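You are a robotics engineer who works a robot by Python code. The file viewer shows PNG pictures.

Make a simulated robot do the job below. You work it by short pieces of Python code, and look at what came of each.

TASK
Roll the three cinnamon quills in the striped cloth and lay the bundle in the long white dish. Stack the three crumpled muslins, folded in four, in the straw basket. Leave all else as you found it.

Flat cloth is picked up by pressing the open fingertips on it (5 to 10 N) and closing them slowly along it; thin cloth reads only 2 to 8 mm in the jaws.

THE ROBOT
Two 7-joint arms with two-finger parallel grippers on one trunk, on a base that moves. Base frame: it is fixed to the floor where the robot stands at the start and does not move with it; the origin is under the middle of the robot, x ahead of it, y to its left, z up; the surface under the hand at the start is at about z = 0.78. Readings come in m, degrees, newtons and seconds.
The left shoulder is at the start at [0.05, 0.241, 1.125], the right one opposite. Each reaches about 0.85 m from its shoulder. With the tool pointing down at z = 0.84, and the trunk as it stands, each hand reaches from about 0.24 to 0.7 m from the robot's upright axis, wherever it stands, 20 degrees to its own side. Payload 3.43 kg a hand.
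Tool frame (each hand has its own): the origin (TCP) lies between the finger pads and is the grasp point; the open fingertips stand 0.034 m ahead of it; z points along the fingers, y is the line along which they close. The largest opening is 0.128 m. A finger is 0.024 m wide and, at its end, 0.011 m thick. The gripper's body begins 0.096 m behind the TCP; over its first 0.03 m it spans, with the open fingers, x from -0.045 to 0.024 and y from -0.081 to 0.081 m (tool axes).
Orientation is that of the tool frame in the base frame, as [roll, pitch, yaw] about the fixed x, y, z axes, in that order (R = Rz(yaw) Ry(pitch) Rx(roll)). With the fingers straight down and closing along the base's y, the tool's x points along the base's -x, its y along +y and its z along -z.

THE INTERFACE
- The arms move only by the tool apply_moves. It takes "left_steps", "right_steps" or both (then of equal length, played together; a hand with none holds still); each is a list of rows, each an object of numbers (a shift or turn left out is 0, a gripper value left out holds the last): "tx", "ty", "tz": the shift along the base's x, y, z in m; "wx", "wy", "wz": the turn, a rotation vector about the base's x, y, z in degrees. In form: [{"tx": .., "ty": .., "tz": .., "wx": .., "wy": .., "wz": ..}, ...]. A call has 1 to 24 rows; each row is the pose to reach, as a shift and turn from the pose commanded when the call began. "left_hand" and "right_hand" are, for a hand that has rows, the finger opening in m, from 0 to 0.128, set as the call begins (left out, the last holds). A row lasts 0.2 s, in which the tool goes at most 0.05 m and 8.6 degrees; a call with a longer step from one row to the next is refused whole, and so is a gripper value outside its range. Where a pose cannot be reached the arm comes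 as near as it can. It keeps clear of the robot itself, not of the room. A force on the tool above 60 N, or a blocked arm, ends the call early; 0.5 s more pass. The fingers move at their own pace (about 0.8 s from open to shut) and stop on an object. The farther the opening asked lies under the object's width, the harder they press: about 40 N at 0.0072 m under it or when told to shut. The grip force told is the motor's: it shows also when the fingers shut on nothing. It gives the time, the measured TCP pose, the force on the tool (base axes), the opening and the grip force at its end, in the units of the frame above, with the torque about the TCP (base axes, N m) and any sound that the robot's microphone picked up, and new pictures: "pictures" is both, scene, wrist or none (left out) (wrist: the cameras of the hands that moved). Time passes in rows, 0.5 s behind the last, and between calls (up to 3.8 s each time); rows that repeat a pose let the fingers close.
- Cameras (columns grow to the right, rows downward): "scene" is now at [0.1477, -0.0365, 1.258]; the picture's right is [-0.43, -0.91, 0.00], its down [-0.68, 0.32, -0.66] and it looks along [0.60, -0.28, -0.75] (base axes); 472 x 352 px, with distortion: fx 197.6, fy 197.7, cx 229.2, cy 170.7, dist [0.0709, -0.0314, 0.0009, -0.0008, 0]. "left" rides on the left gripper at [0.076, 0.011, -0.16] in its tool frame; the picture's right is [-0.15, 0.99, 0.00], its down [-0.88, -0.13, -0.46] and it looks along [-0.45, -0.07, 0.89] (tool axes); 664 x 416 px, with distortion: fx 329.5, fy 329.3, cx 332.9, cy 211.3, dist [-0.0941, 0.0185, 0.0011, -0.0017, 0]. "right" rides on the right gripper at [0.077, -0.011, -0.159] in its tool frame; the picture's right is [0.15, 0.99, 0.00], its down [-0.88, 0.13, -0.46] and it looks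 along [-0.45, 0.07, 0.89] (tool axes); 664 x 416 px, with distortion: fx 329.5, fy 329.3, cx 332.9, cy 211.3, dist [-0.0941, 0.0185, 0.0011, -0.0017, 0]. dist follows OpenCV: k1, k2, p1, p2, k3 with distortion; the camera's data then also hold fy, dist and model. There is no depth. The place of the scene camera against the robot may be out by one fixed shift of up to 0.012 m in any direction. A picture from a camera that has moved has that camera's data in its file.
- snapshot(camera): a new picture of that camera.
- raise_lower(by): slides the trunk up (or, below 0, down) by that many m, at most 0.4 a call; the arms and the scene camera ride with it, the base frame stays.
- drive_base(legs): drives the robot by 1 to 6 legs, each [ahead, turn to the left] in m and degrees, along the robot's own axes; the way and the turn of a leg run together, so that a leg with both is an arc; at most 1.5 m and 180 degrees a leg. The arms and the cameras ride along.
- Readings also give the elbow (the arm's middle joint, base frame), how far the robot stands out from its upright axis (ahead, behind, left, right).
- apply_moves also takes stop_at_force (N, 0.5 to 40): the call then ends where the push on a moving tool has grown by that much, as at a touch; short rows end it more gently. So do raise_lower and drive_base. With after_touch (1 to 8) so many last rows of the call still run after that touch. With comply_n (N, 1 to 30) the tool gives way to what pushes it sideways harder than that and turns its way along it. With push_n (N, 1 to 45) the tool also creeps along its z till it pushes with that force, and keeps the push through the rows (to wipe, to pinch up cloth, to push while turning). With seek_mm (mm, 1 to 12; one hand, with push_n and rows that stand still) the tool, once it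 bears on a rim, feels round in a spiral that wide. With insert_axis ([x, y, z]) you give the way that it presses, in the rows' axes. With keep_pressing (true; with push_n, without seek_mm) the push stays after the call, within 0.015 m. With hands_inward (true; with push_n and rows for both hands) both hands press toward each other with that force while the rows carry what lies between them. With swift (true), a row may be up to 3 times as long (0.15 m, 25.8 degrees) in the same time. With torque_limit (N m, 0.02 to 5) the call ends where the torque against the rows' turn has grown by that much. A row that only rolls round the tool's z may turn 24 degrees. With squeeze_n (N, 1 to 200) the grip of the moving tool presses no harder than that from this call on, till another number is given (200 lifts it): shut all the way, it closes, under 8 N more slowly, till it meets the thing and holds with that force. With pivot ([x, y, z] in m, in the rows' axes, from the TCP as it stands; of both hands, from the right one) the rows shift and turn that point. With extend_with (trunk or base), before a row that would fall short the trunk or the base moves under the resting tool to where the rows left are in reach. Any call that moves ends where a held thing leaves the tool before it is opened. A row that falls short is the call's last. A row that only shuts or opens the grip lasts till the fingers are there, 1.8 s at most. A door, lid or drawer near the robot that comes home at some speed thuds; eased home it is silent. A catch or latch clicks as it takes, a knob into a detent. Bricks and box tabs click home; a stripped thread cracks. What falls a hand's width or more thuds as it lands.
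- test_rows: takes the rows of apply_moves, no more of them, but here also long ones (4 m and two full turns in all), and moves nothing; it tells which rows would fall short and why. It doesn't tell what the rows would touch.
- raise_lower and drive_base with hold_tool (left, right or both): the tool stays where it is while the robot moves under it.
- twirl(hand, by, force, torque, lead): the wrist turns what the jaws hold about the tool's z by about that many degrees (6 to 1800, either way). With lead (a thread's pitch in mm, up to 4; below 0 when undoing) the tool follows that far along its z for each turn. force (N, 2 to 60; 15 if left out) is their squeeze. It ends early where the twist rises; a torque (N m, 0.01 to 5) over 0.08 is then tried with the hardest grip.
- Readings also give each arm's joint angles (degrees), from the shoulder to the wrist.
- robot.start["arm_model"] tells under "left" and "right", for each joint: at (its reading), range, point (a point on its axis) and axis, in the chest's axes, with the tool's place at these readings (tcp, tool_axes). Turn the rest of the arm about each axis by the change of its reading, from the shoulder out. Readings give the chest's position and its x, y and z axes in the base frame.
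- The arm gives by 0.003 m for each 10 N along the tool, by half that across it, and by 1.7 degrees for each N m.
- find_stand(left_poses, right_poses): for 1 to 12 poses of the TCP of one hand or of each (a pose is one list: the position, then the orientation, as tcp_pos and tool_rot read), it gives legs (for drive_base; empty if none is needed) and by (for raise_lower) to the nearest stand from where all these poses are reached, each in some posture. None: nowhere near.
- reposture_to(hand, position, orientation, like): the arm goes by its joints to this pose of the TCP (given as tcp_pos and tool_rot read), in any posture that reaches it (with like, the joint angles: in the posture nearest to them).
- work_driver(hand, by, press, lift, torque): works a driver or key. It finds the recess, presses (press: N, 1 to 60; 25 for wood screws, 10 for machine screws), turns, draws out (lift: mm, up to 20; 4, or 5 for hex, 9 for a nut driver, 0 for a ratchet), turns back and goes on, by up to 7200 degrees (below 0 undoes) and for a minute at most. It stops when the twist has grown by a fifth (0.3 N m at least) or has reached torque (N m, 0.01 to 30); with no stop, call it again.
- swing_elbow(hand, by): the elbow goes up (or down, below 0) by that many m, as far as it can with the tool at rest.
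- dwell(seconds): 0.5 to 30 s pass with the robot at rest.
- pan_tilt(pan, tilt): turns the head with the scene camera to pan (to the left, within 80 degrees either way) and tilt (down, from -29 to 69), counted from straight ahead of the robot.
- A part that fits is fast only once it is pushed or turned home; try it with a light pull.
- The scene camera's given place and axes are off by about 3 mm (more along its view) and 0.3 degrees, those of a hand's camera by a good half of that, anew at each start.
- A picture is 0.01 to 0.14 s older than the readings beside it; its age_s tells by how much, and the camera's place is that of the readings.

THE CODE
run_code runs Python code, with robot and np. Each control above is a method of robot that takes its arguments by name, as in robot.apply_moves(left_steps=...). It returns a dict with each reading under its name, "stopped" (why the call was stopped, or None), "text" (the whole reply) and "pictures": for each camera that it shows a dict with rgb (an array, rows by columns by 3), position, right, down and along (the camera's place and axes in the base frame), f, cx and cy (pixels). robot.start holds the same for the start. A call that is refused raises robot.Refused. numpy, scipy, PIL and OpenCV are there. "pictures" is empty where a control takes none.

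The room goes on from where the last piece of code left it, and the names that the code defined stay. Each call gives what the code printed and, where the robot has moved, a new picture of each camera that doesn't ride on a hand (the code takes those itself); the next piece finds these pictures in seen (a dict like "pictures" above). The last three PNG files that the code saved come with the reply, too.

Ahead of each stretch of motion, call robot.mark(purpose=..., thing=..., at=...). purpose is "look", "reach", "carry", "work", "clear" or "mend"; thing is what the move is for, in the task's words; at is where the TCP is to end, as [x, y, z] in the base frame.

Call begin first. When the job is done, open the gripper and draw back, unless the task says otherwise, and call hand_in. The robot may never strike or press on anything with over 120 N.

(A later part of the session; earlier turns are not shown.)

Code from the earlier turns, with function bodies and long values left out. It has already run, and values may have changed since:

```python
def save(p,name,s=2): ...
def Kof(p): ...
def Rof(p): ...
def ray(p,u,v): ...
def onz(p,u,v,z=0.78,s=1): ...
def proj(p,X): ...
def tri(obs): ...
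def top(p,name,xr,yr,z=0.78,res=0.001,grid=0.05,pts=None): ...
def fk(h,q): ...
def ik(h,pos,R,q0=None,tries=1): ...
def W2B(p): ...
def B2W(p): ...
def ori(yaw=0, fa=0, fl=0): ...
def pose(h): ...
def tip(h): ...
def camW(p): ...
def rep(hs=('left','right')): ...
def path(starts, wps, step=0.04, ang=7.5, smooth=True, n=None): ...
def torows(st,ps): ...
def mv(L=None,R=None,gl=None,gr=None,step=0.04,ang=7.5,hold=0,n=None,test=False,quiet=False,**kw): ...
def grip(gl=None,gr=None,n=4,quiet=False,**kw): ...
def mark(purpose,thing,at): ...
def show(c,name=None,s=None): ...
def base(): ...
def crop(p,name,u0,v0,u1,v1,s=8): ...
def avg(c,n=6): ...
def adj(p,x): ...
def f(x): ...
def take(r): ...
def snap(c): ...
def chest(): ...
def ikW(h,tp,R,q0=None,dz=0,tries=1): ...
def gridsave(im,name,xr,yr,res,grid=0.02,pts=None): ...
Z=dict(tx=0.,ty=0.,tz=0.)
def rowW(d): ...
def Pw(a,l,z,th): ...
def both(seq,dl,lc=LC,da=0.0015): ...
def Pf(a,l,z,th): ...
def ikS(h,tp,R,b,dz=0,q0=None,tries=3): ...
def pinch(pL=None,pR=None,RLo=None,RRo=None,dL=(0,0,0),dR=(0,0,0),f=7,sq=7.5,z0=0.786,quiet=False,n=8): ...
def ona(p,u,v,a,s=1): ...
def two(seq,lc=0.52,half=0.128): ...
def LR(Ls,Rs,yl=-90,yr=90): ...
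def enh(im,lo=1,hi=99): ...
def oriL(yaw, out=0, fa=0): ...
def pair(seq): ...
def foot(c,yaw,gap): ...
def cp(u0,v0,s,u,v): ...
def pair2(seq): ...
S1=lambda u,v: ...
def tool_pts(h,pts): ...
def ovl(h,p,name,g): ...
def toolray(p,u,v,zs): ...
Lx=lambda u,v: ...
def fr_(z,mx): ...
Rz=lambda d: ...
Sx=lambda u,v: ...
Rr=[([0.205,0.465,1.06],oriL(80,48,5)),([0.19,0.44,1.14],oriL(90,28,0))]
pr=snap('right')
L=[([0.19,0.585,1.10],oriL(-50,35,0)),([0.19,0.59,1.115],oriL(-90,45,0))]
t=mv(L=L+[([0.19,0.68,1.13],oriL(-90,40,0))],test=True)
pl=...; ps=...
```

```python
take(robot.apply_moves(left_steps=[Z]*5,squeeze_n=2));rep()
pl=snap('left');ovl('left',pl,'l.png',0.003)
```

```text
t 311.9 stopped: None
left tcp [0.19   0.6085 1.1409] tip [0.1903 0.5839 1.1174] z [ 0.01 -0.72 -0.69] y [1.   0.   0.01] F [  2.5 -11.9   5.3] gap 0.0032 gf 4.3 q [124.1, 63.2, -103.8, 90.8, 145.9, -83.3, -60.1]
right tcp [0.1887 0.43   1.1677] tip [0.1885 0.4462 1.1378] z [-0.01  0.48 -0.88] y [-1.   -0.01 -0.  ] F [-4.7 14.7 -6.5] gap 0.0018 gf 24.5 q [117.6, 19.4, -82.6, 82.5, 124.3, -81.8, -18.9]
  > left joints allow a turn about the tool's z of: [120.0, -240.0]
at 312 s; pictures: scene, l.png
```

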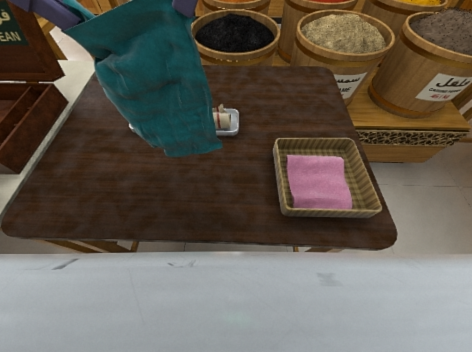

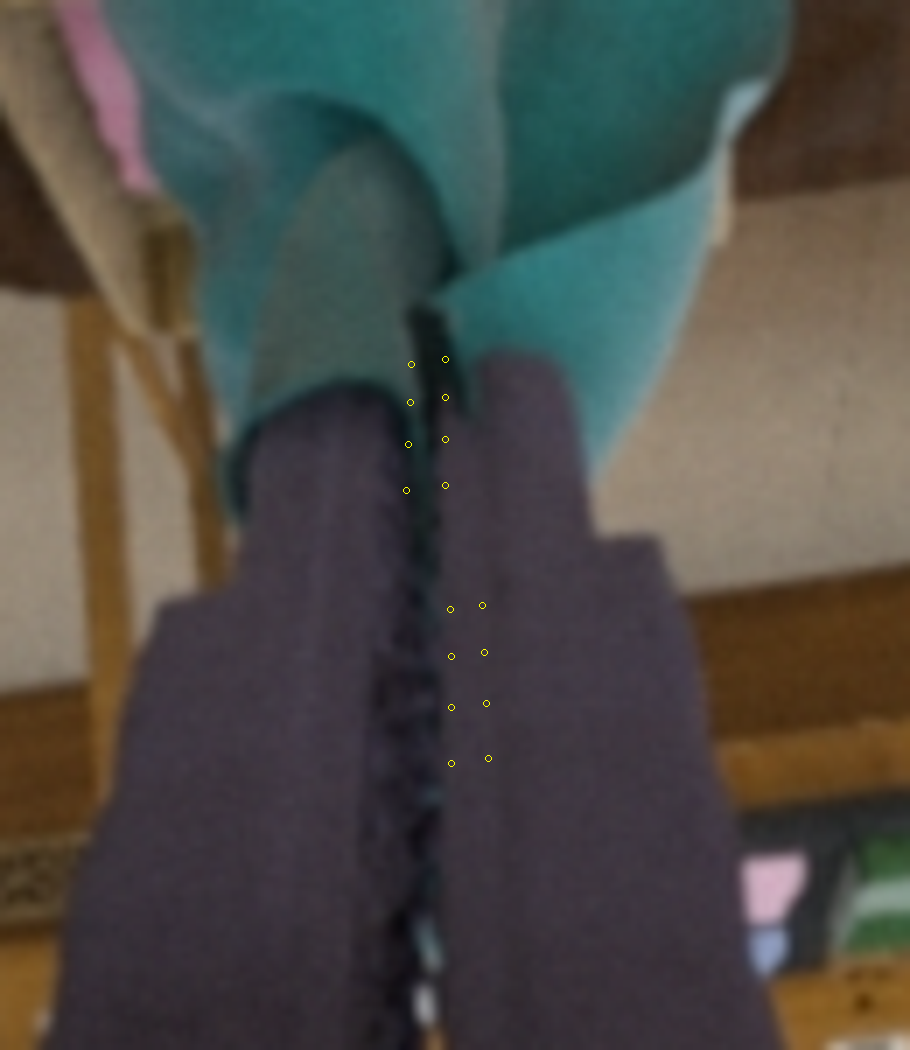

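```python
mv(L=[([0.19,0.572,1.11],oriL(-90,45,0))],quiet=True)
mark('clear','teal muslin: left lets go of the bunch',[0.19,0.65,1.05])
L=[([0.19,0.572,1.11],oriL(-90,45,0)),([0.19,0.61,1.13],oriL(-90,45,0)),([0.19,0.65,1.09],oriL(-90,55,0)),([0.19,0.63,1.02],oriL(-90,60,0))]
Rr=[([0.19,0.44,1.14],oriL(90,28,0)),([0.19,0.44,1.16],oriL(90,28,0)),([0.19,0.445,1.20],oriL(90,28,0)),([0.19,0.45,1.22],oriL(90,28,0))]
t=mv(L=L[1:],R=Rr[1:],test=True)
if 'every row' in t['text']:
    grip(gl=0.04,n=1,squeeze_n=20,quiet=True)
    mv(L=L[1:],R=Rr[1:],step=0.03)
```

```text
6 rows every row is in reach
t 317.4 stopped: None
left tcp [0.1896 0.6633 1.0352] tip [0.1893 0.6341 1.0178] z [-0.01 -0.86 -0.51] y [ 1.   -0.01 -0.  ] F [0.1 2.6 0.9] gap 0.0398 gf 0.0 q [107.7, 73.1, -107.6, 87.8, 154.0, -79.9, -84.3]
right tcp [0.189  0.4338 1.2503] tip [0.189  0.4496 1.2202] z [-0.    0.46 -0.89] y [-1. -0. -0.] F [-2.5 -1.2 -2.3] gap 0.0018 gf 24.6 q [124.3, 12.0, -78.3, 65.5, 127.2, -93.4, -21.3]
  > left joints allow a turn about the tool's z of: [90.0, -260.0]
  > right joints allow a turn about the tool's z of: [210.0, -160.0]
at 318 s; pictures: scene
```

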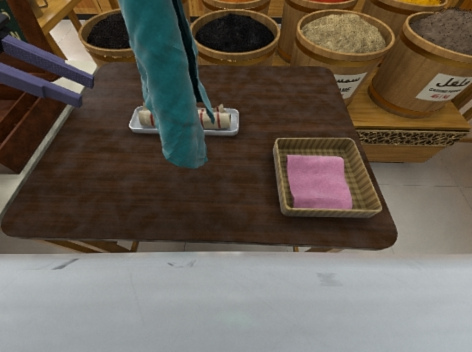

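```python
ps=snap('scene');pl=snap('left');pr=snap('right');save(ps,'s.png',2);save(pl,'l.png',2);save(pr,'r.png',2)
```

```text
at 321 s; pictures: s.png, l.png, r.png
```

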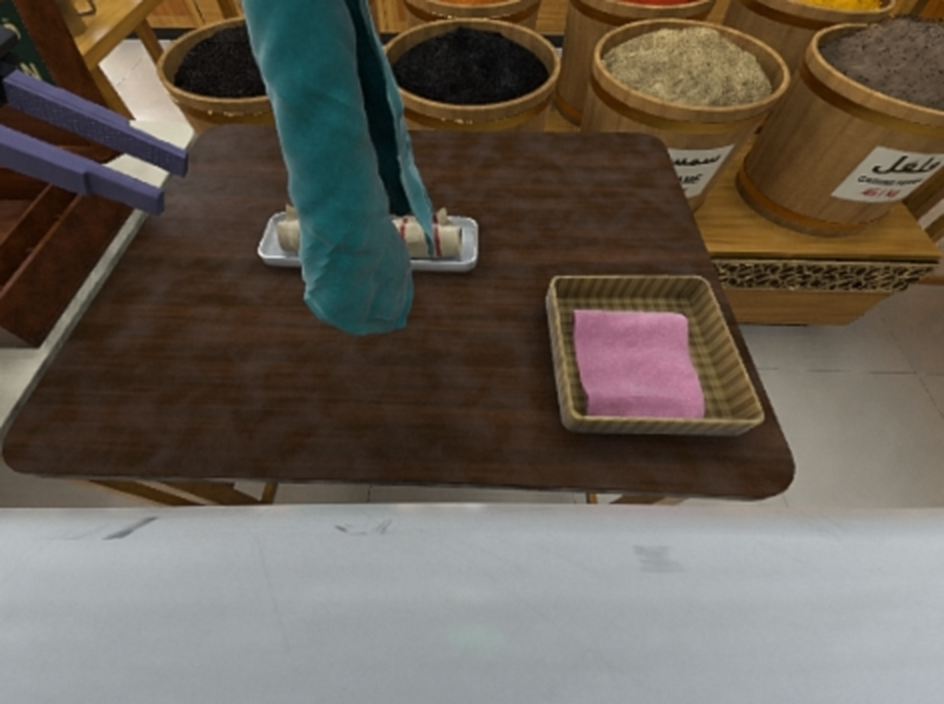

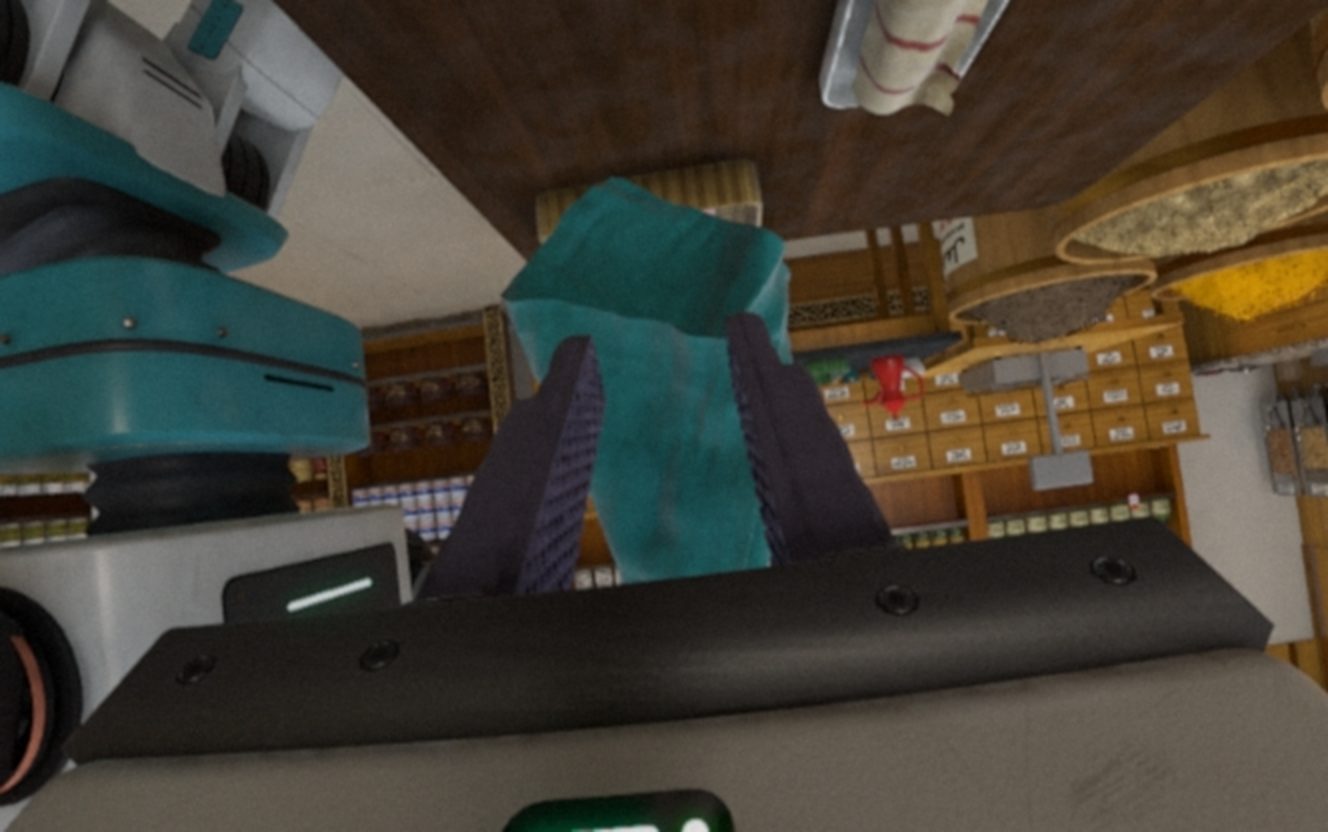

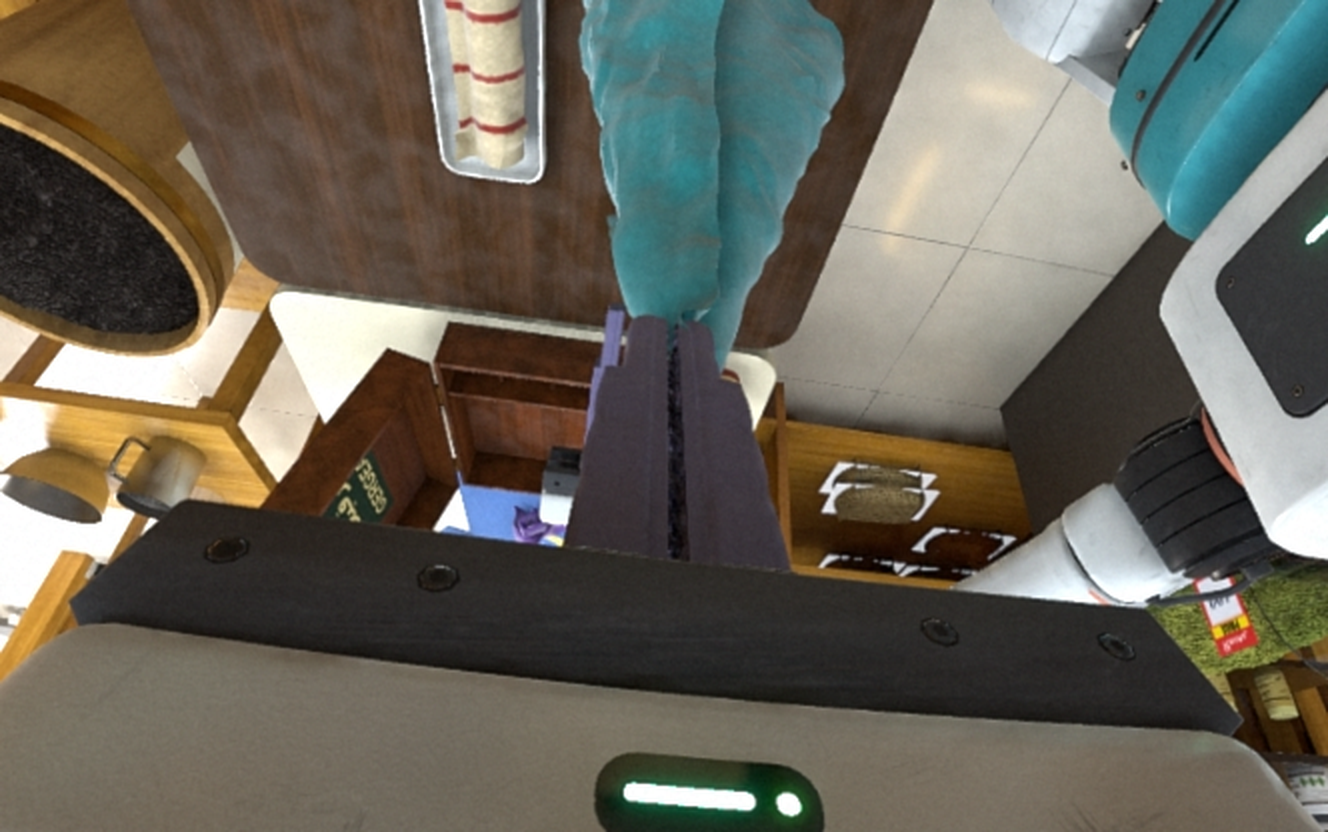

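```python
crop(pl,'l.png',230,70,420,300,5);crop(pr,'r.png',260,0,440,200,5);crop(ps,'s.png',110,0,240,180,6)
print(tri([(ps,433,255,2),(pl,790,275,2)]),tri([(pr,610,218,2),(pl,791,362,2)]),tri([(ps,405,327,2),(pl,617,178,2)]),tri([(ps,340,330,2),(pl,503,298,2)]))
```

```text
(array([0.2436411 , 0.41963407, 0.92157201]), [np.float64(0.024623508201695225), np.float64(0.02462350820169524)]) (array([0.23024098, 0.55904154, 1.01337242]), [np.float64(0.006595232788388062), np.float64(0.006595232788388071)]) (array([0.15563289, 0.45003956, 0.86701079]), [np.float64(0.005760968626557151), np.float64(0.005760968626557216)]) (array([0.09281204, 0.49389451, 0.94801081]), [np.float64(0.0019553164114982794), np.float64(0.0019553164114980916)])
at 321 s; pictures: l.png, r.png, s.png
```

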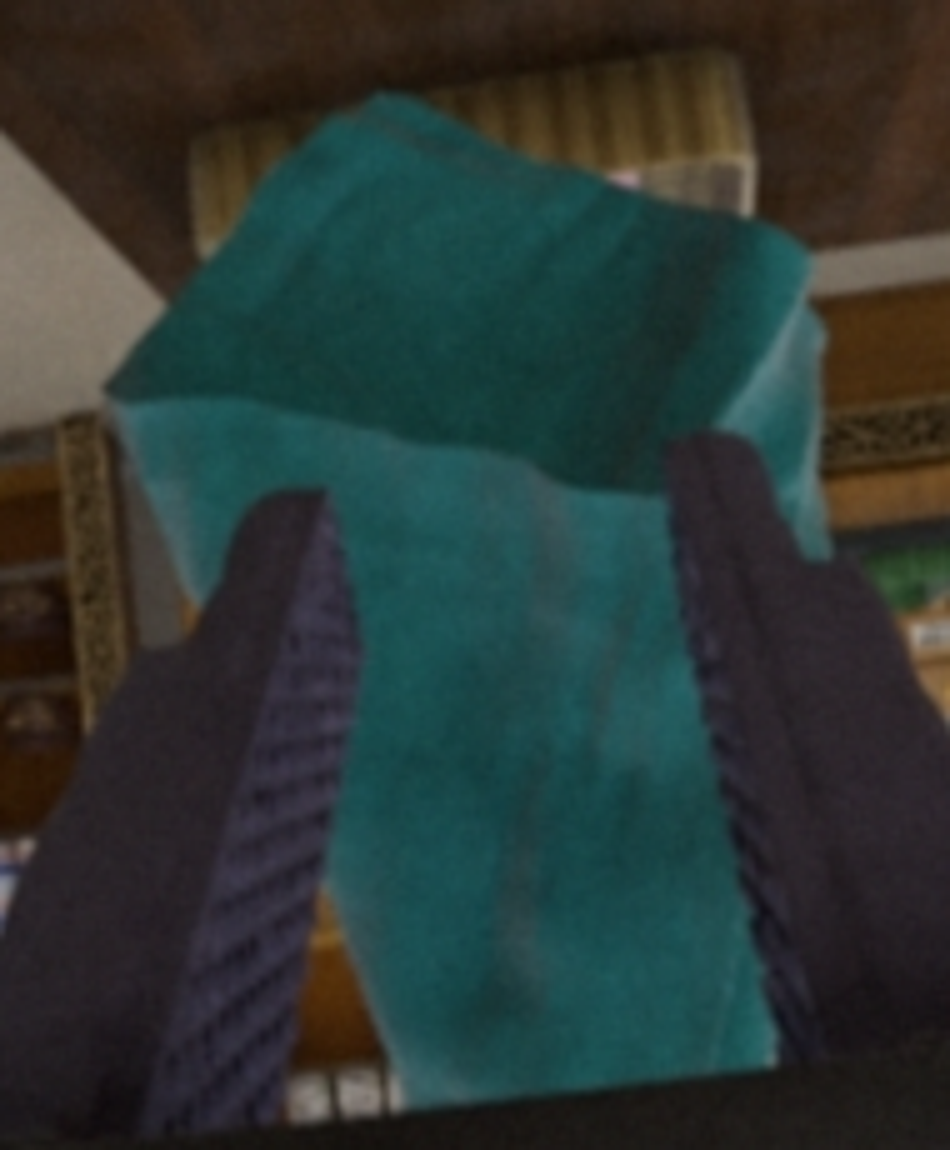

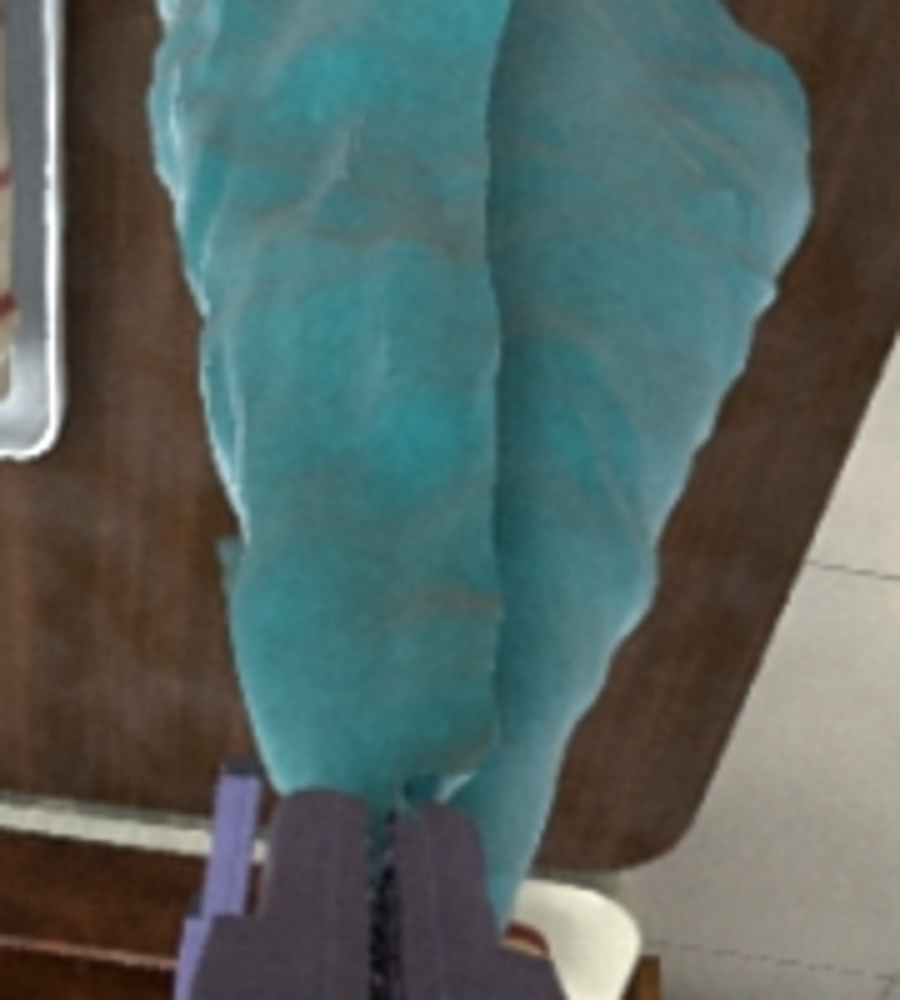

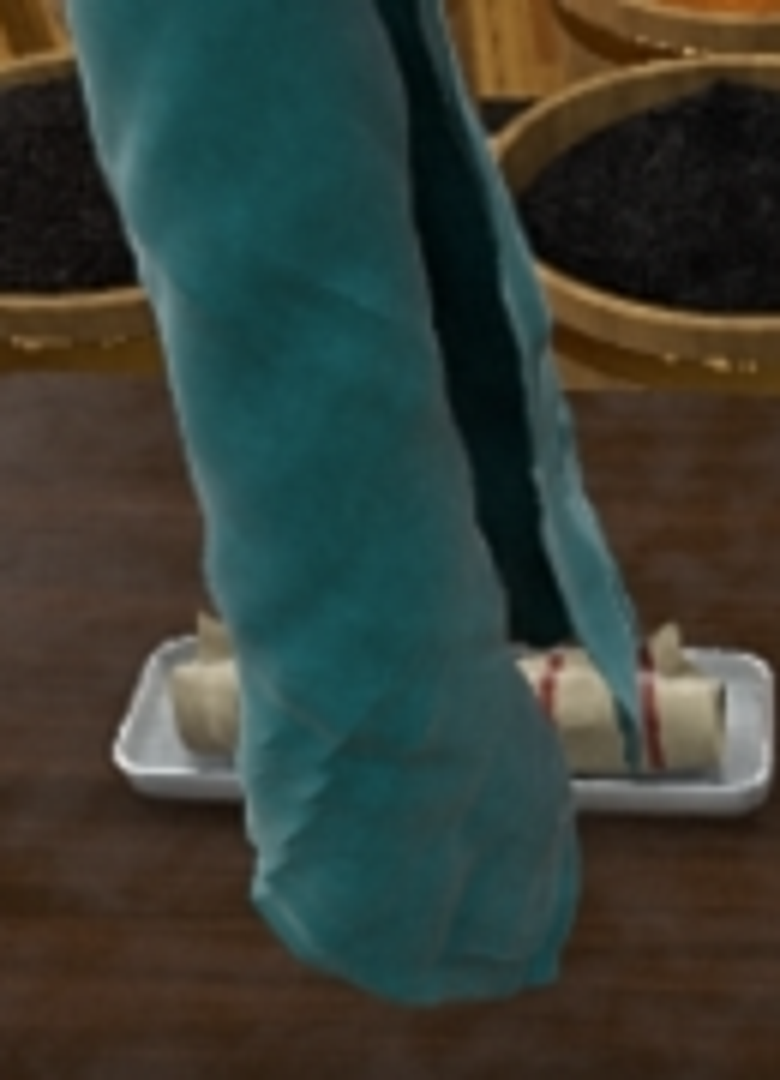

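```python
print(tri([(pr,608,218,2),(pl,776,337,2)]),tri([(pr,608,218,2),(pl,785,337,2)]))
for yaw,out,zz in[(180,15,1.22),(180,25,1.22),(195,15,1.22),(165,20,1.22),(180,10,1.2)]:
    print(yaw,out,end=' ');mv(R=[([0.19,0.43,zz],oriL(yaw,out,0))],test=True)
for yaw,out in[(-90,80),(-75,80),(-60,80),(-105,80)]:
    print(yaw,out,ikW('left',[0.11,0.5,0.97],oriL(yaw,out,0)),end=' ');mv(L=[([0.11,0.5,0.97],oriL(yaw,out,0))],test=True)
```

```text
(array([0.22843892, 0.56598457, 1.00359727]), [np.float64(0.0028001097368489307), np.float64(0.0028001097368489758)]) (array([0.23026654, 0.56619918, 1.00387561]), [np.float64(0.004660360611203804), np.float64(0.004660360611203769)])
180 15 14 rows right hand would fall short: row 8, 9, 10, 11, 12, 13, 14 (row 8: joint 5, 6 at its end (1 is at the shoulder); short by 0.001 m and 3.0 degrees; the last pose is in reach with the trunk moved by 0.1 m; with extend_with the robot looks for a place from which the rows are in reach)
180 25 13 rows right hand would fall short: row 7, 8, 9, 10, 11, 12, 13 (row 7: joint 6 at its end (1 is at the shoulder); short by 0.001 m and 6.0 degrees; no clear posture reaches the last pose from here; it does with the base 0.2 m ahead and 0.0 to the left; it does with the tool turned by [-25.0, -14.0, -9.0] degrees about the base axes; with extend_with the robot looks for a place from which the rows are in reach)
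195 15 16 rows right hand would fall short: row 9, 10, 11, 12, 13, 14, 15, 16 (row 9: joint 5, 6 at its end (1 is at the shoulder); short by 0.002 m and 9.0 degrees; no clear posture reaches the last pose from here; it does with the base 0.2 m ahead and 0.0 to the left; it does with the tool turned by [-20.0, -21.0, -5.0] degrees about the base axes; with extend_with the robot looks for a place from which the rows are in reach)
165 20 12 rows right hand would fall short: row 8, 9, 10, 11, 12 (row 8: joint 5, 6 at its end (1 is at the shoulder); short by 0.001 m and 6.0 degrees; the last pose is in reach with the trunk moved by 0.1 m; with extend_with the robot looks for a place from which the rows are in reach)
180 10 14 rows right hand would fall short: row 10, 11, 12, 13, 14 (row 10: joint 5, 6 at its end (1 is at the shoulder); short by 0.001 m and 6.0 degrees; the last pose is in reach with the trunk moved by 0.1 m; with extend_with the robot looks for a place from which the rows are in reach)
-90 80 (array([ 48.,  78., -65., 115., 161., -54., -96.]), np.float64(0.0), array([-0.14,  0.92,  1.08])) 6 rows every row is in reach
-75 80 (array([-11.,  83., -10., 128., 161., -36., -97.]), np.float64(0.0), array([-0.2 ,  0.92,  1.09])) 6 rows every row is in reach
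-60 80 (array([ 117.,  100., -144.,  141.,  161.,  -16.,  -99.]), np.float64(3.8), array([-0.24,  0.92,  1.09])) 6 rows every row is in reach
-105 80 (array([ 65.,  67., -79., 101., 161., -72., -98.]), np.float64(0.0), array([-0.08,  0.9 ,  1.07])) 6 rows every row is in reach
at 322 s; pictures: scene
```

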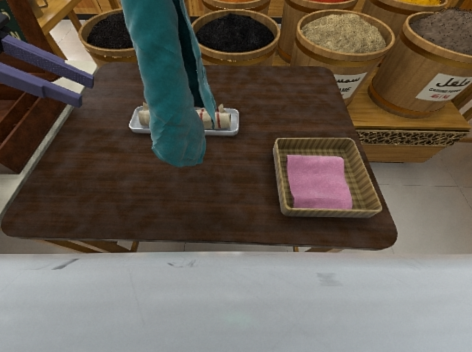

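```python
for yaw,fa,fl,zz in[(155,-15,10,1.18),(155,-10,10,1.18),(155,-5,12,1.18),(150,-10,12,1.17),(155,0,10,1.18)]:
    print(yaw,fa,fl,end=' ');mv(R=[([0.23,0.42,zz],ori(yaw,fa,fl))],test=True)
```

```text
155 -15 10 10 rows right hand would fall short: row 9, 10 (row 9: joint 5, 6 at its end (1 is at the shoulder); short by 0.01 m and 9.0 degrees; the last pose is in reach with the trunk moved by 0.05 m; with extend_with the robot looks for a place from which the rows are in reach)
155 -10 10 10 rows every row is in reach
155 -5 12 10 rows every row is in reach
150 -10 12 9 rows every row is in reach
155 0 10 10 rows every row is in reach
at 322 s; pictures: scene
```

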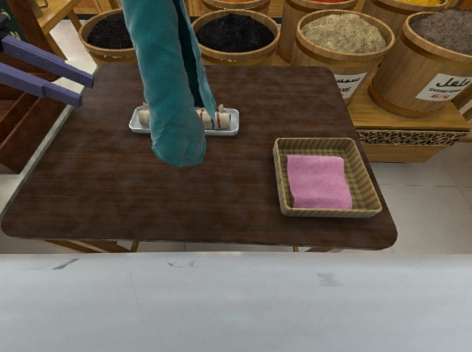

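```python
L=[([0.16,0.62,0.99],oriL(-90,70,0)),([0.14,0.585,0.975],oriL(-90,78,0))]
Rr=[([0.21,0.432,1.20],ori(122,-4,19)),([0.23,0.42,1.18],ori(155,-8,10))]
t=mv(L=L,R=Rr,test=True)
if 'every row' in t['text']:
    mark('reach','teal muslin, neighbouring corner',[0.14,0.49,0.965])
    mv(L=L,R=Rr,ang=5.5)
```

```text
10 rows every row is in reach
t 325.3 stopped: None
left tcp [0.1403 0.6193 0.9825] tip [0.1403 0.5861 0.9754] z [-0.   -0.98 -0.21] y [ 1.  0. -0.] F [-1.   4.8  1.4] gap 0.0398 gf 0.0 q [60.1, 79.9, -73.5, 99.3, 164.0, -70.6, -98.5]
right tcp [0.2355 0.4141 1.2133] tip [0.2307 0.4199 1.1801] z [-0.14  0.17 -0.98] y [-0.43 -0.9  -0.09] F [-0.3 -0.3  0. ] gap 0.0018 gf 24.2 q [123.7, -8.7, -87.6, 27.0, 123.5, -116.2, -105.1]
  > left joints allow a turn about the tool's z of: [70.0, -270.0]
  > right joints allow a turn about the tool's z of: [280.0, -60.0]
at 326 s; pictures: scene
```

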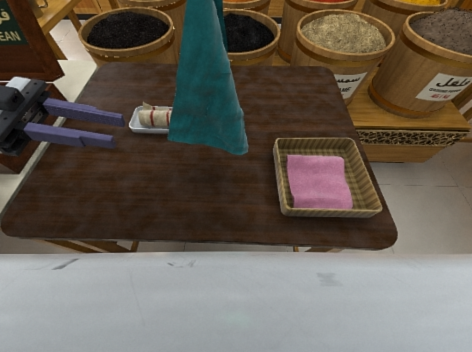

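```python
ps=snap('scene');pl=snap('left');pr=snap('right');crop(ps,'s.png',50,0,280,200,5);save(pl,'l.png',2);save(pr,'r.png',2)
```

```text
at 328 s; pictures: s.png, l.png, r.png
```

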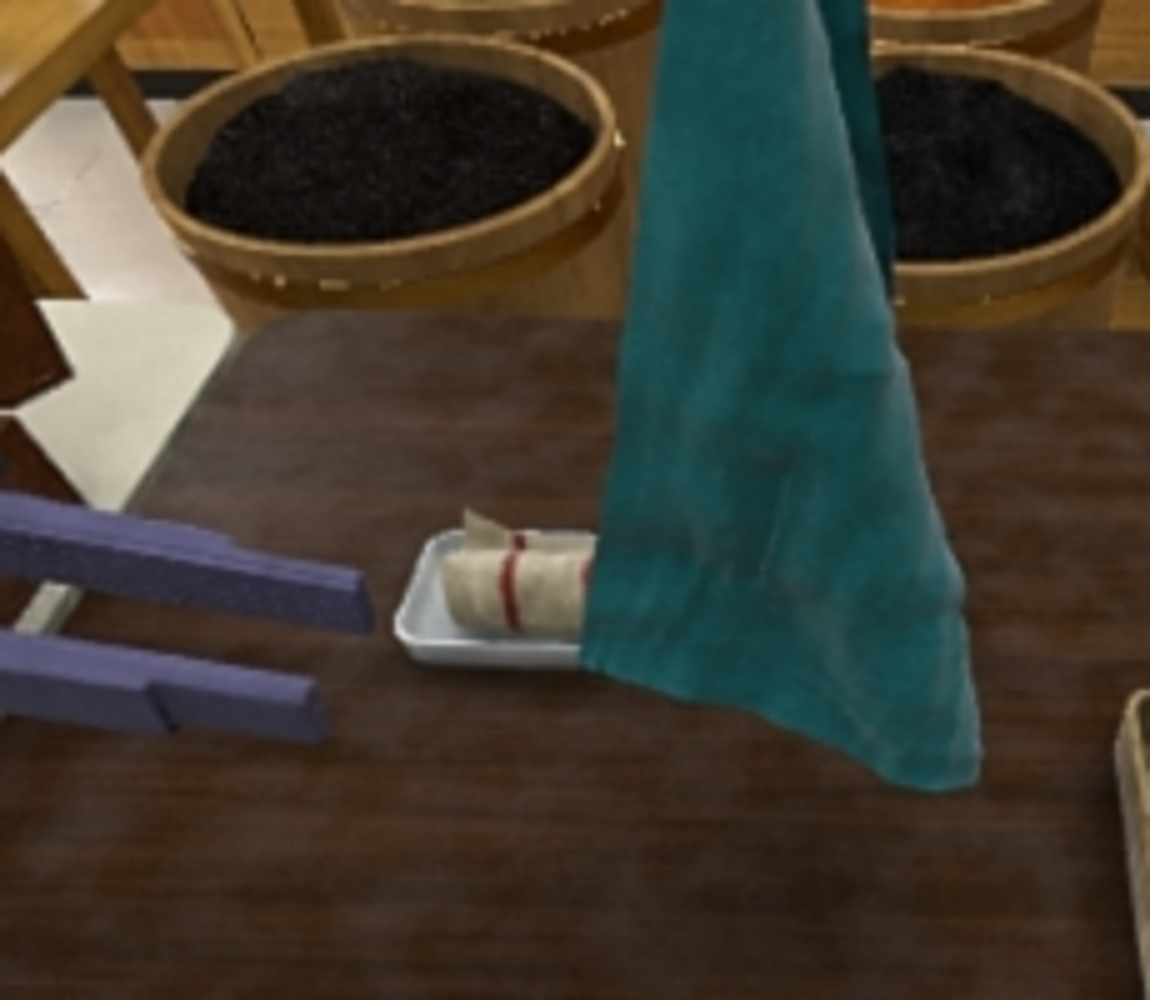

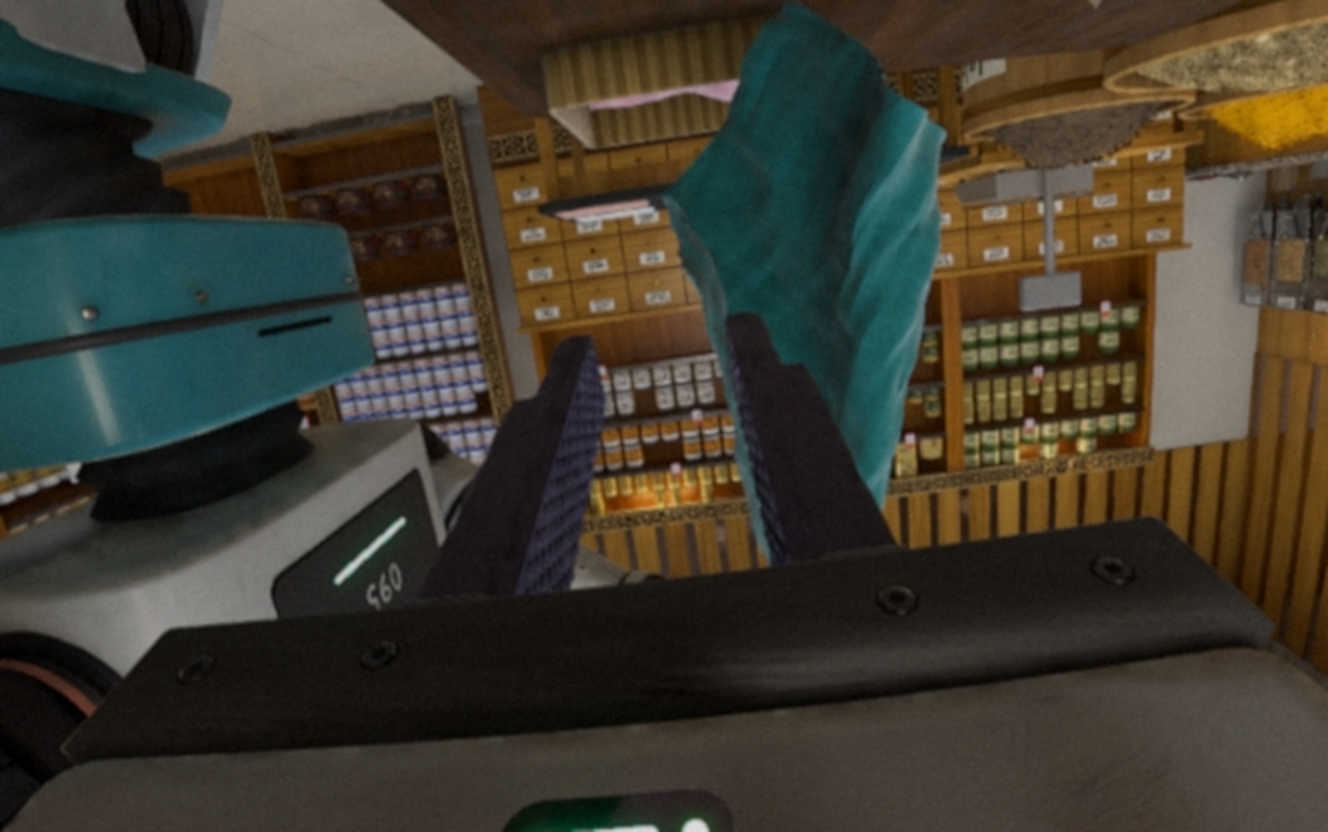

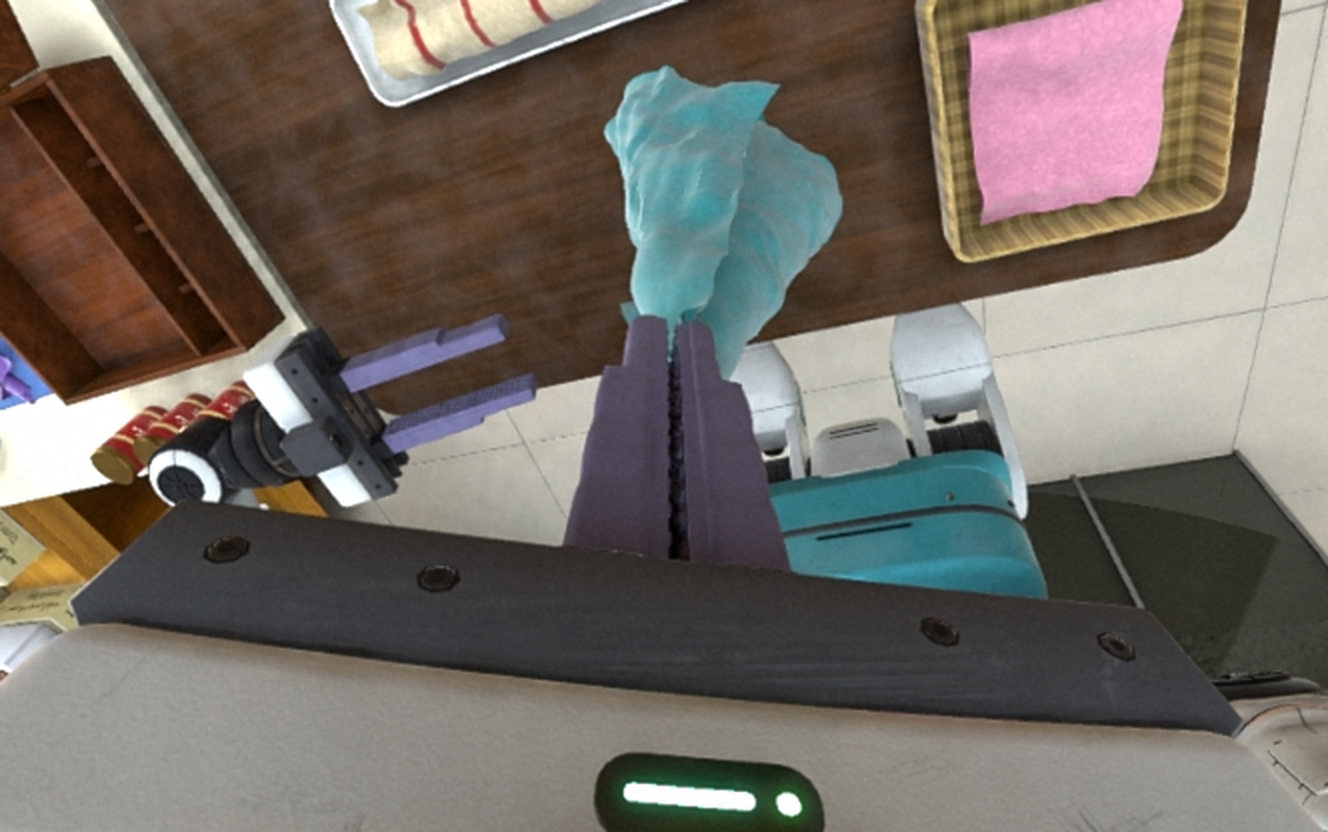

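```python
Sx=lambda u,v:(ps,*cp(50,0,5,u,v),1)
P,R=pose('left');Tp=tip('left')
for nm,o in [('X',[Sx(582,665),(pr,621,305,2)]),('X',[Sx(582,665),(pl,727,312,2)]),('X3',[Sx(582,665),(pl,727,312,2),(pr,621,305,2)]),('hemW',[Sx(760,718),(pl,702,248,2)]),('fold',[Sx(930,790),(pl,664,192,2)])]:
    X,r=tri(o);print(nm,X.round(4),np.round(r,4),(R.T@(X-Tp)).round(4))
X=tri([Sx(582,665),(pr,621,305,2)])[0];print(proj(pl,np.array([X]))*2)
crop(pl,'l.png',300,80,400,290,5)
```

```text
X [0.1539 0.5068 0.9607] [0.0025 0.0025] [-0.0023  0.0137  0.0806]
X [0.1592 0.51   0.9663] [0.0072 0.0072] [-0.0071  0.0189  0.0763]
X3 [0.1579 0.5057 0.967 ] [0.0073 0.0081 0.0037] [-0.0088  0.0176  0.0803]
hemW [0.1545 0.4445 0.9405] [0.0053 0.0053] [0.0044 0.0143 0.1457]
fold [0.1404 0.3753 0.9072] [0.0016 0.0016] [0.0225 0.0003 0.2204]
[[698.72584232 289.28250104]]
at 328 s; pictures: l.png
```

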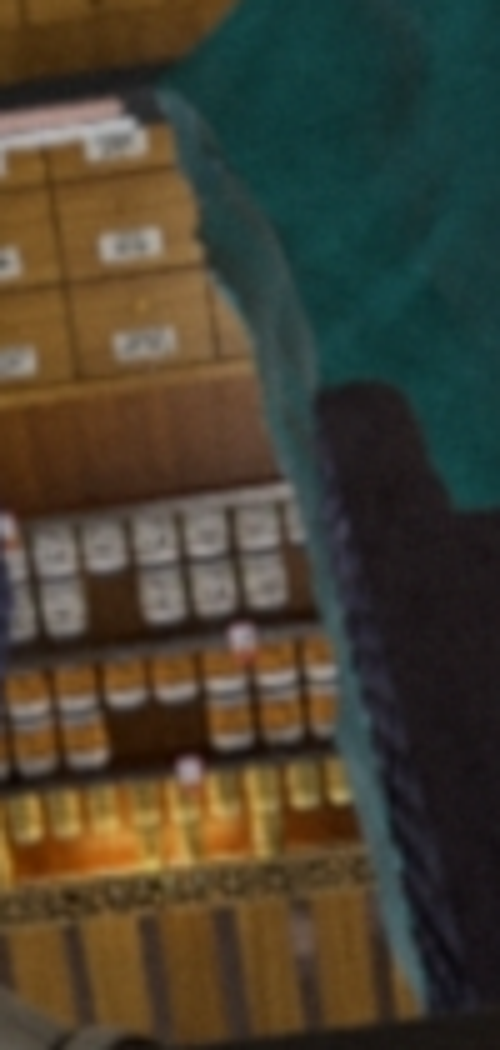

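```python
X=np.array([0.158,0.506,0.960]);u1=np.array([0.31,-0.32,0.89]);u2=np.array([0.02,-0.95,-0.31])
RX=fr_(u2,(0.25,-0.32,0.9));pre=X+u1*0.013-RX[:,2]*0.015
t=mv(L=[(pre,RX),(pre+RX[:,2]*0.04,RX)],test=True)
if 'every row' in t['text']:
    mv(L=[(pre,RX)],step=0.025)
    pl0=pl;ps=snap('scene');pl=snap('left');pr=snap('right');crop(ps,'s.png',110,80,230,170,8);ovl('left',pl,'l.png',0.04);crop(pr,'r.png',240,110,360,200,8)
```

```text
5 rows every row is in reach
t 329.7 stopped: None
left tcp [0.1606 0.5477 0.9866] tip [0.1612 0.5154 0.9761] z [ 0.02 -0.95 -0.31] y [ 0.97  0.1  -0.24] F [-1.1  4.   0.6] gap 0.0398 gf 0.1 q [65.7, 73.1, -74.0, 106.7, 153.1, -57.8, -70.2]
  > left joints allow a turn about the tool's z of: [110.0, -250.0]
at 330 s; pictures: scene, s.png, l.png, r.png
```

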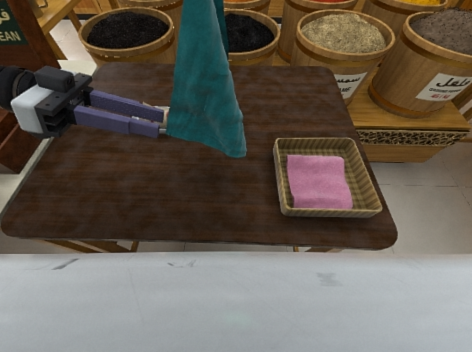

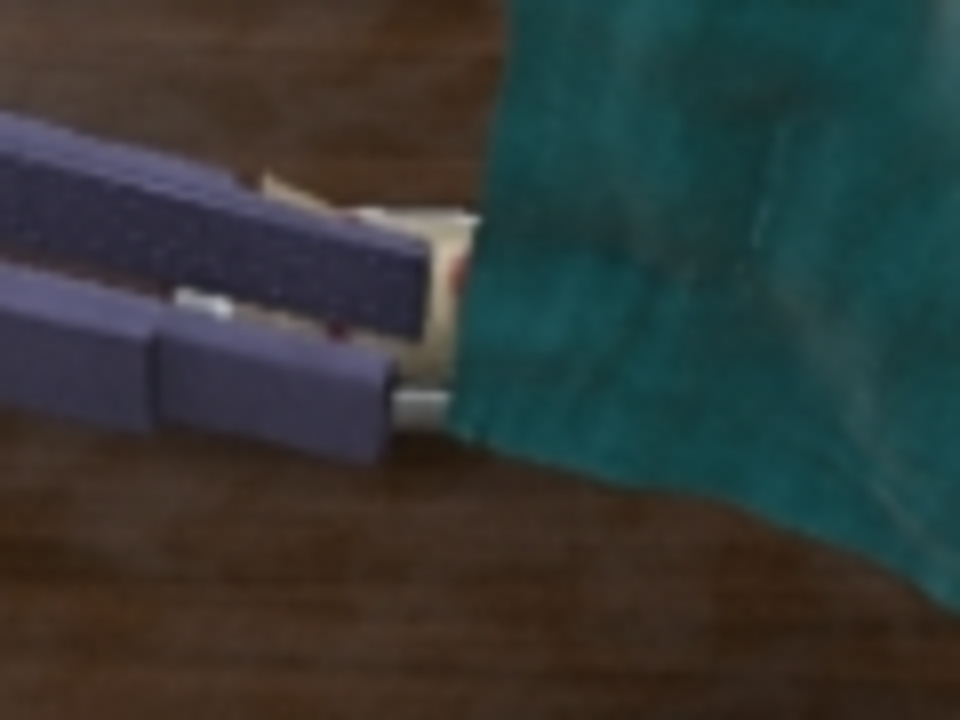

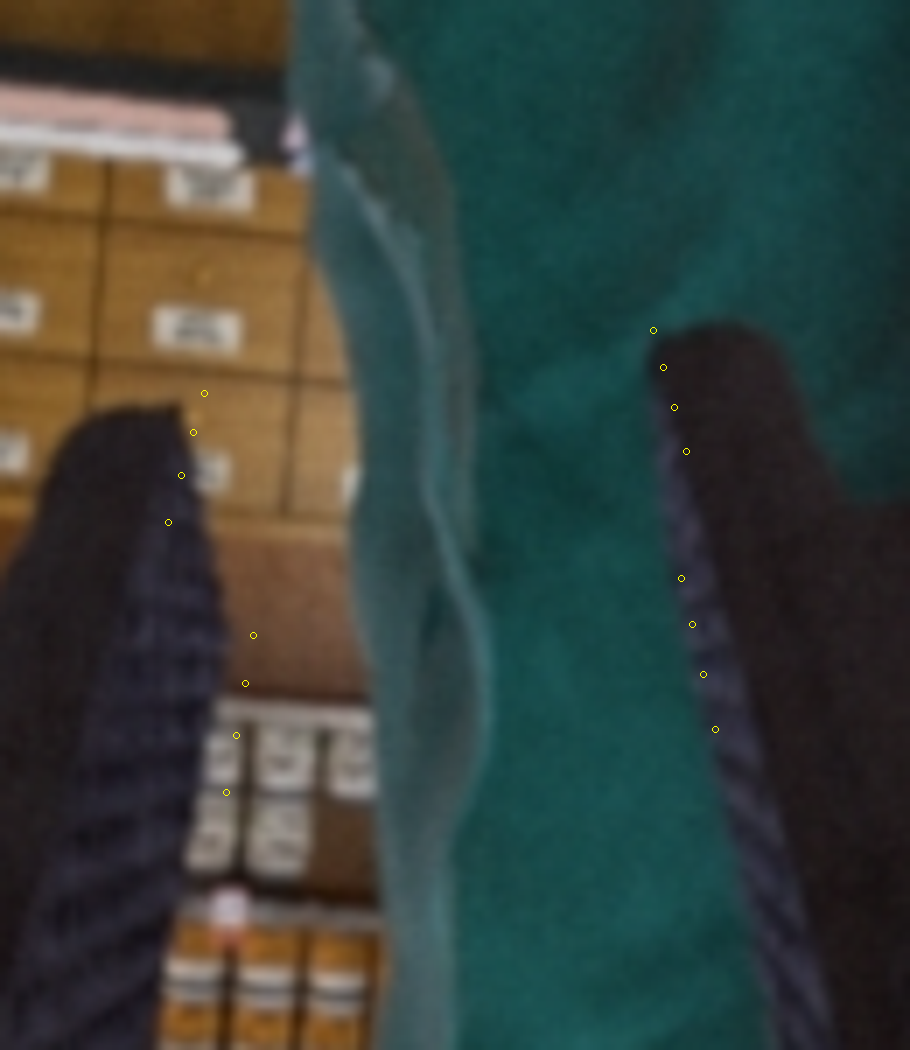

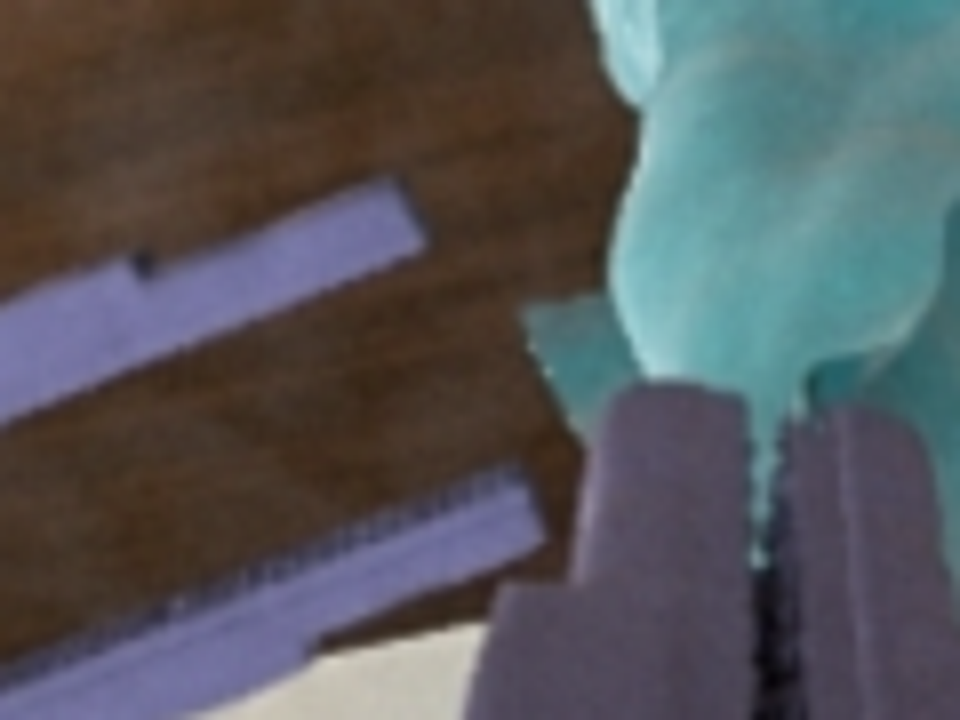

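```python
P,R=pose('left');Tp=tip('left')
mv(L=[(Tp+R@np.array([0.005,0.0,0.032]),R)],step=0.016,quiet=True)
grip(gl=0.0,n=1,squeeze_n=20)
ps=snap('scene');crop(ps,'s.png',110,80,230,170,8)
print(np.linalg.norm(tip('left')-tip('right')))
```

```text
t 332.7 stopped: None
left tcp [0.1598 0.5189 0.9722] tip [0.1605 0.4865 0.9617] z [ 0.02 -0.95 -0.31] y [ 0.97  0.1  -0.24] F [-1.2  3.8  0.2] gap 0.0018 gf 18.5 q [64.1, 70.0, -74.6, 108.7, 150.7, -52.7, -69.2]
  > left joints allow a turn about the tool's z of: [110.0, -250.0]
0.23858472353275692
at 333 s; pictures: scene, s.png
```

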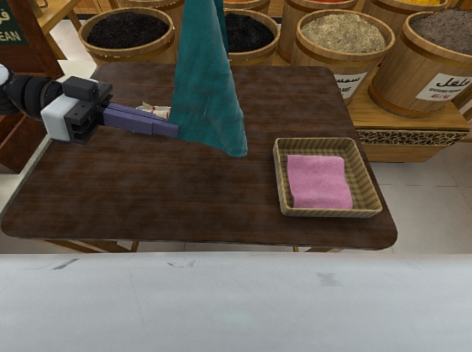

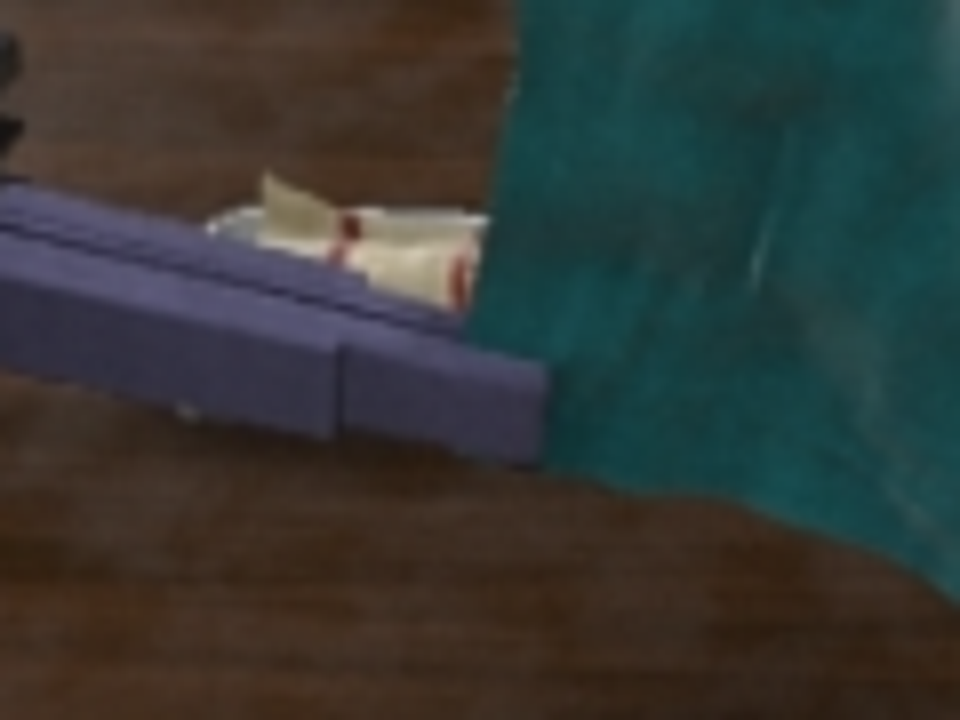

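```python
L=[([0.15,0.555,1.03],oriL(-90,45,0)),([0.12,0.59,1.12],oriL(-90,10,0))]
Rr=[([0.185,0.385,1.16],ori(120,-4,5)),([0.12,0.35,1.12],oriL(90,10,0))]
t=mv(L=L,R=Rr,test=True)
if 'every row' in t['text']:
    mark('work','teal muslin: spread it',[0.12,0.59,1.12])
    mv(L=L,R=Rr,step=0.03,ang=7)
```

```text
11 rows every row is in reach
t 335.8 stopped: None
left tcp [0.1206 0.5959 1.1537] tip [0.1208 0.5901 1.1202] z [ 0.01 -0.17 -0.99] y [1.   0.   0.01] F [-0.3  2.  -0.5] gap 0.0018 gf 18.3 q [117.6, 50.9, -75.6, 103.0, 123.1, -110.5, -27.8]
right tcp [0.12   0.3445 1.1527] tip [0.12   0.3504 1.1192] z [ 0.    0.17 -0.98] y [-1.   -0.01 -0.  ] F [-0.9  0.3 -1. ] gap 0.0018 gf 24.1 q [135.6, 25.6, -97.9, 97.4, 135.0, -87.6, -16.8]
  > left joints allow a turn about the tool's z of: [140.0, -230.0]
  > right joints allow a turn about the tool's z of: [210.0, -170.0]
at 336 s; pictures: scene
```

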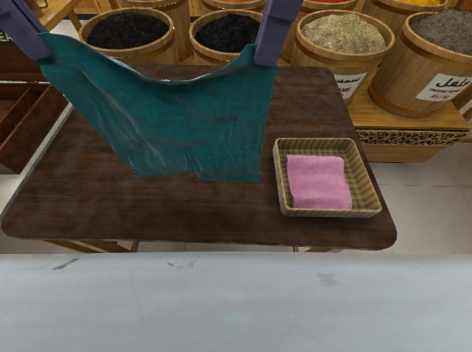

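```python
ps=snap('scene');pl=snap('left');pr=snap('right');save(ps,'s.png',2);save(pl,'l.png',2);save(pr,'r.png',2)
```

```text
at 337 s; pictures: s.png, l.png, r.png
```

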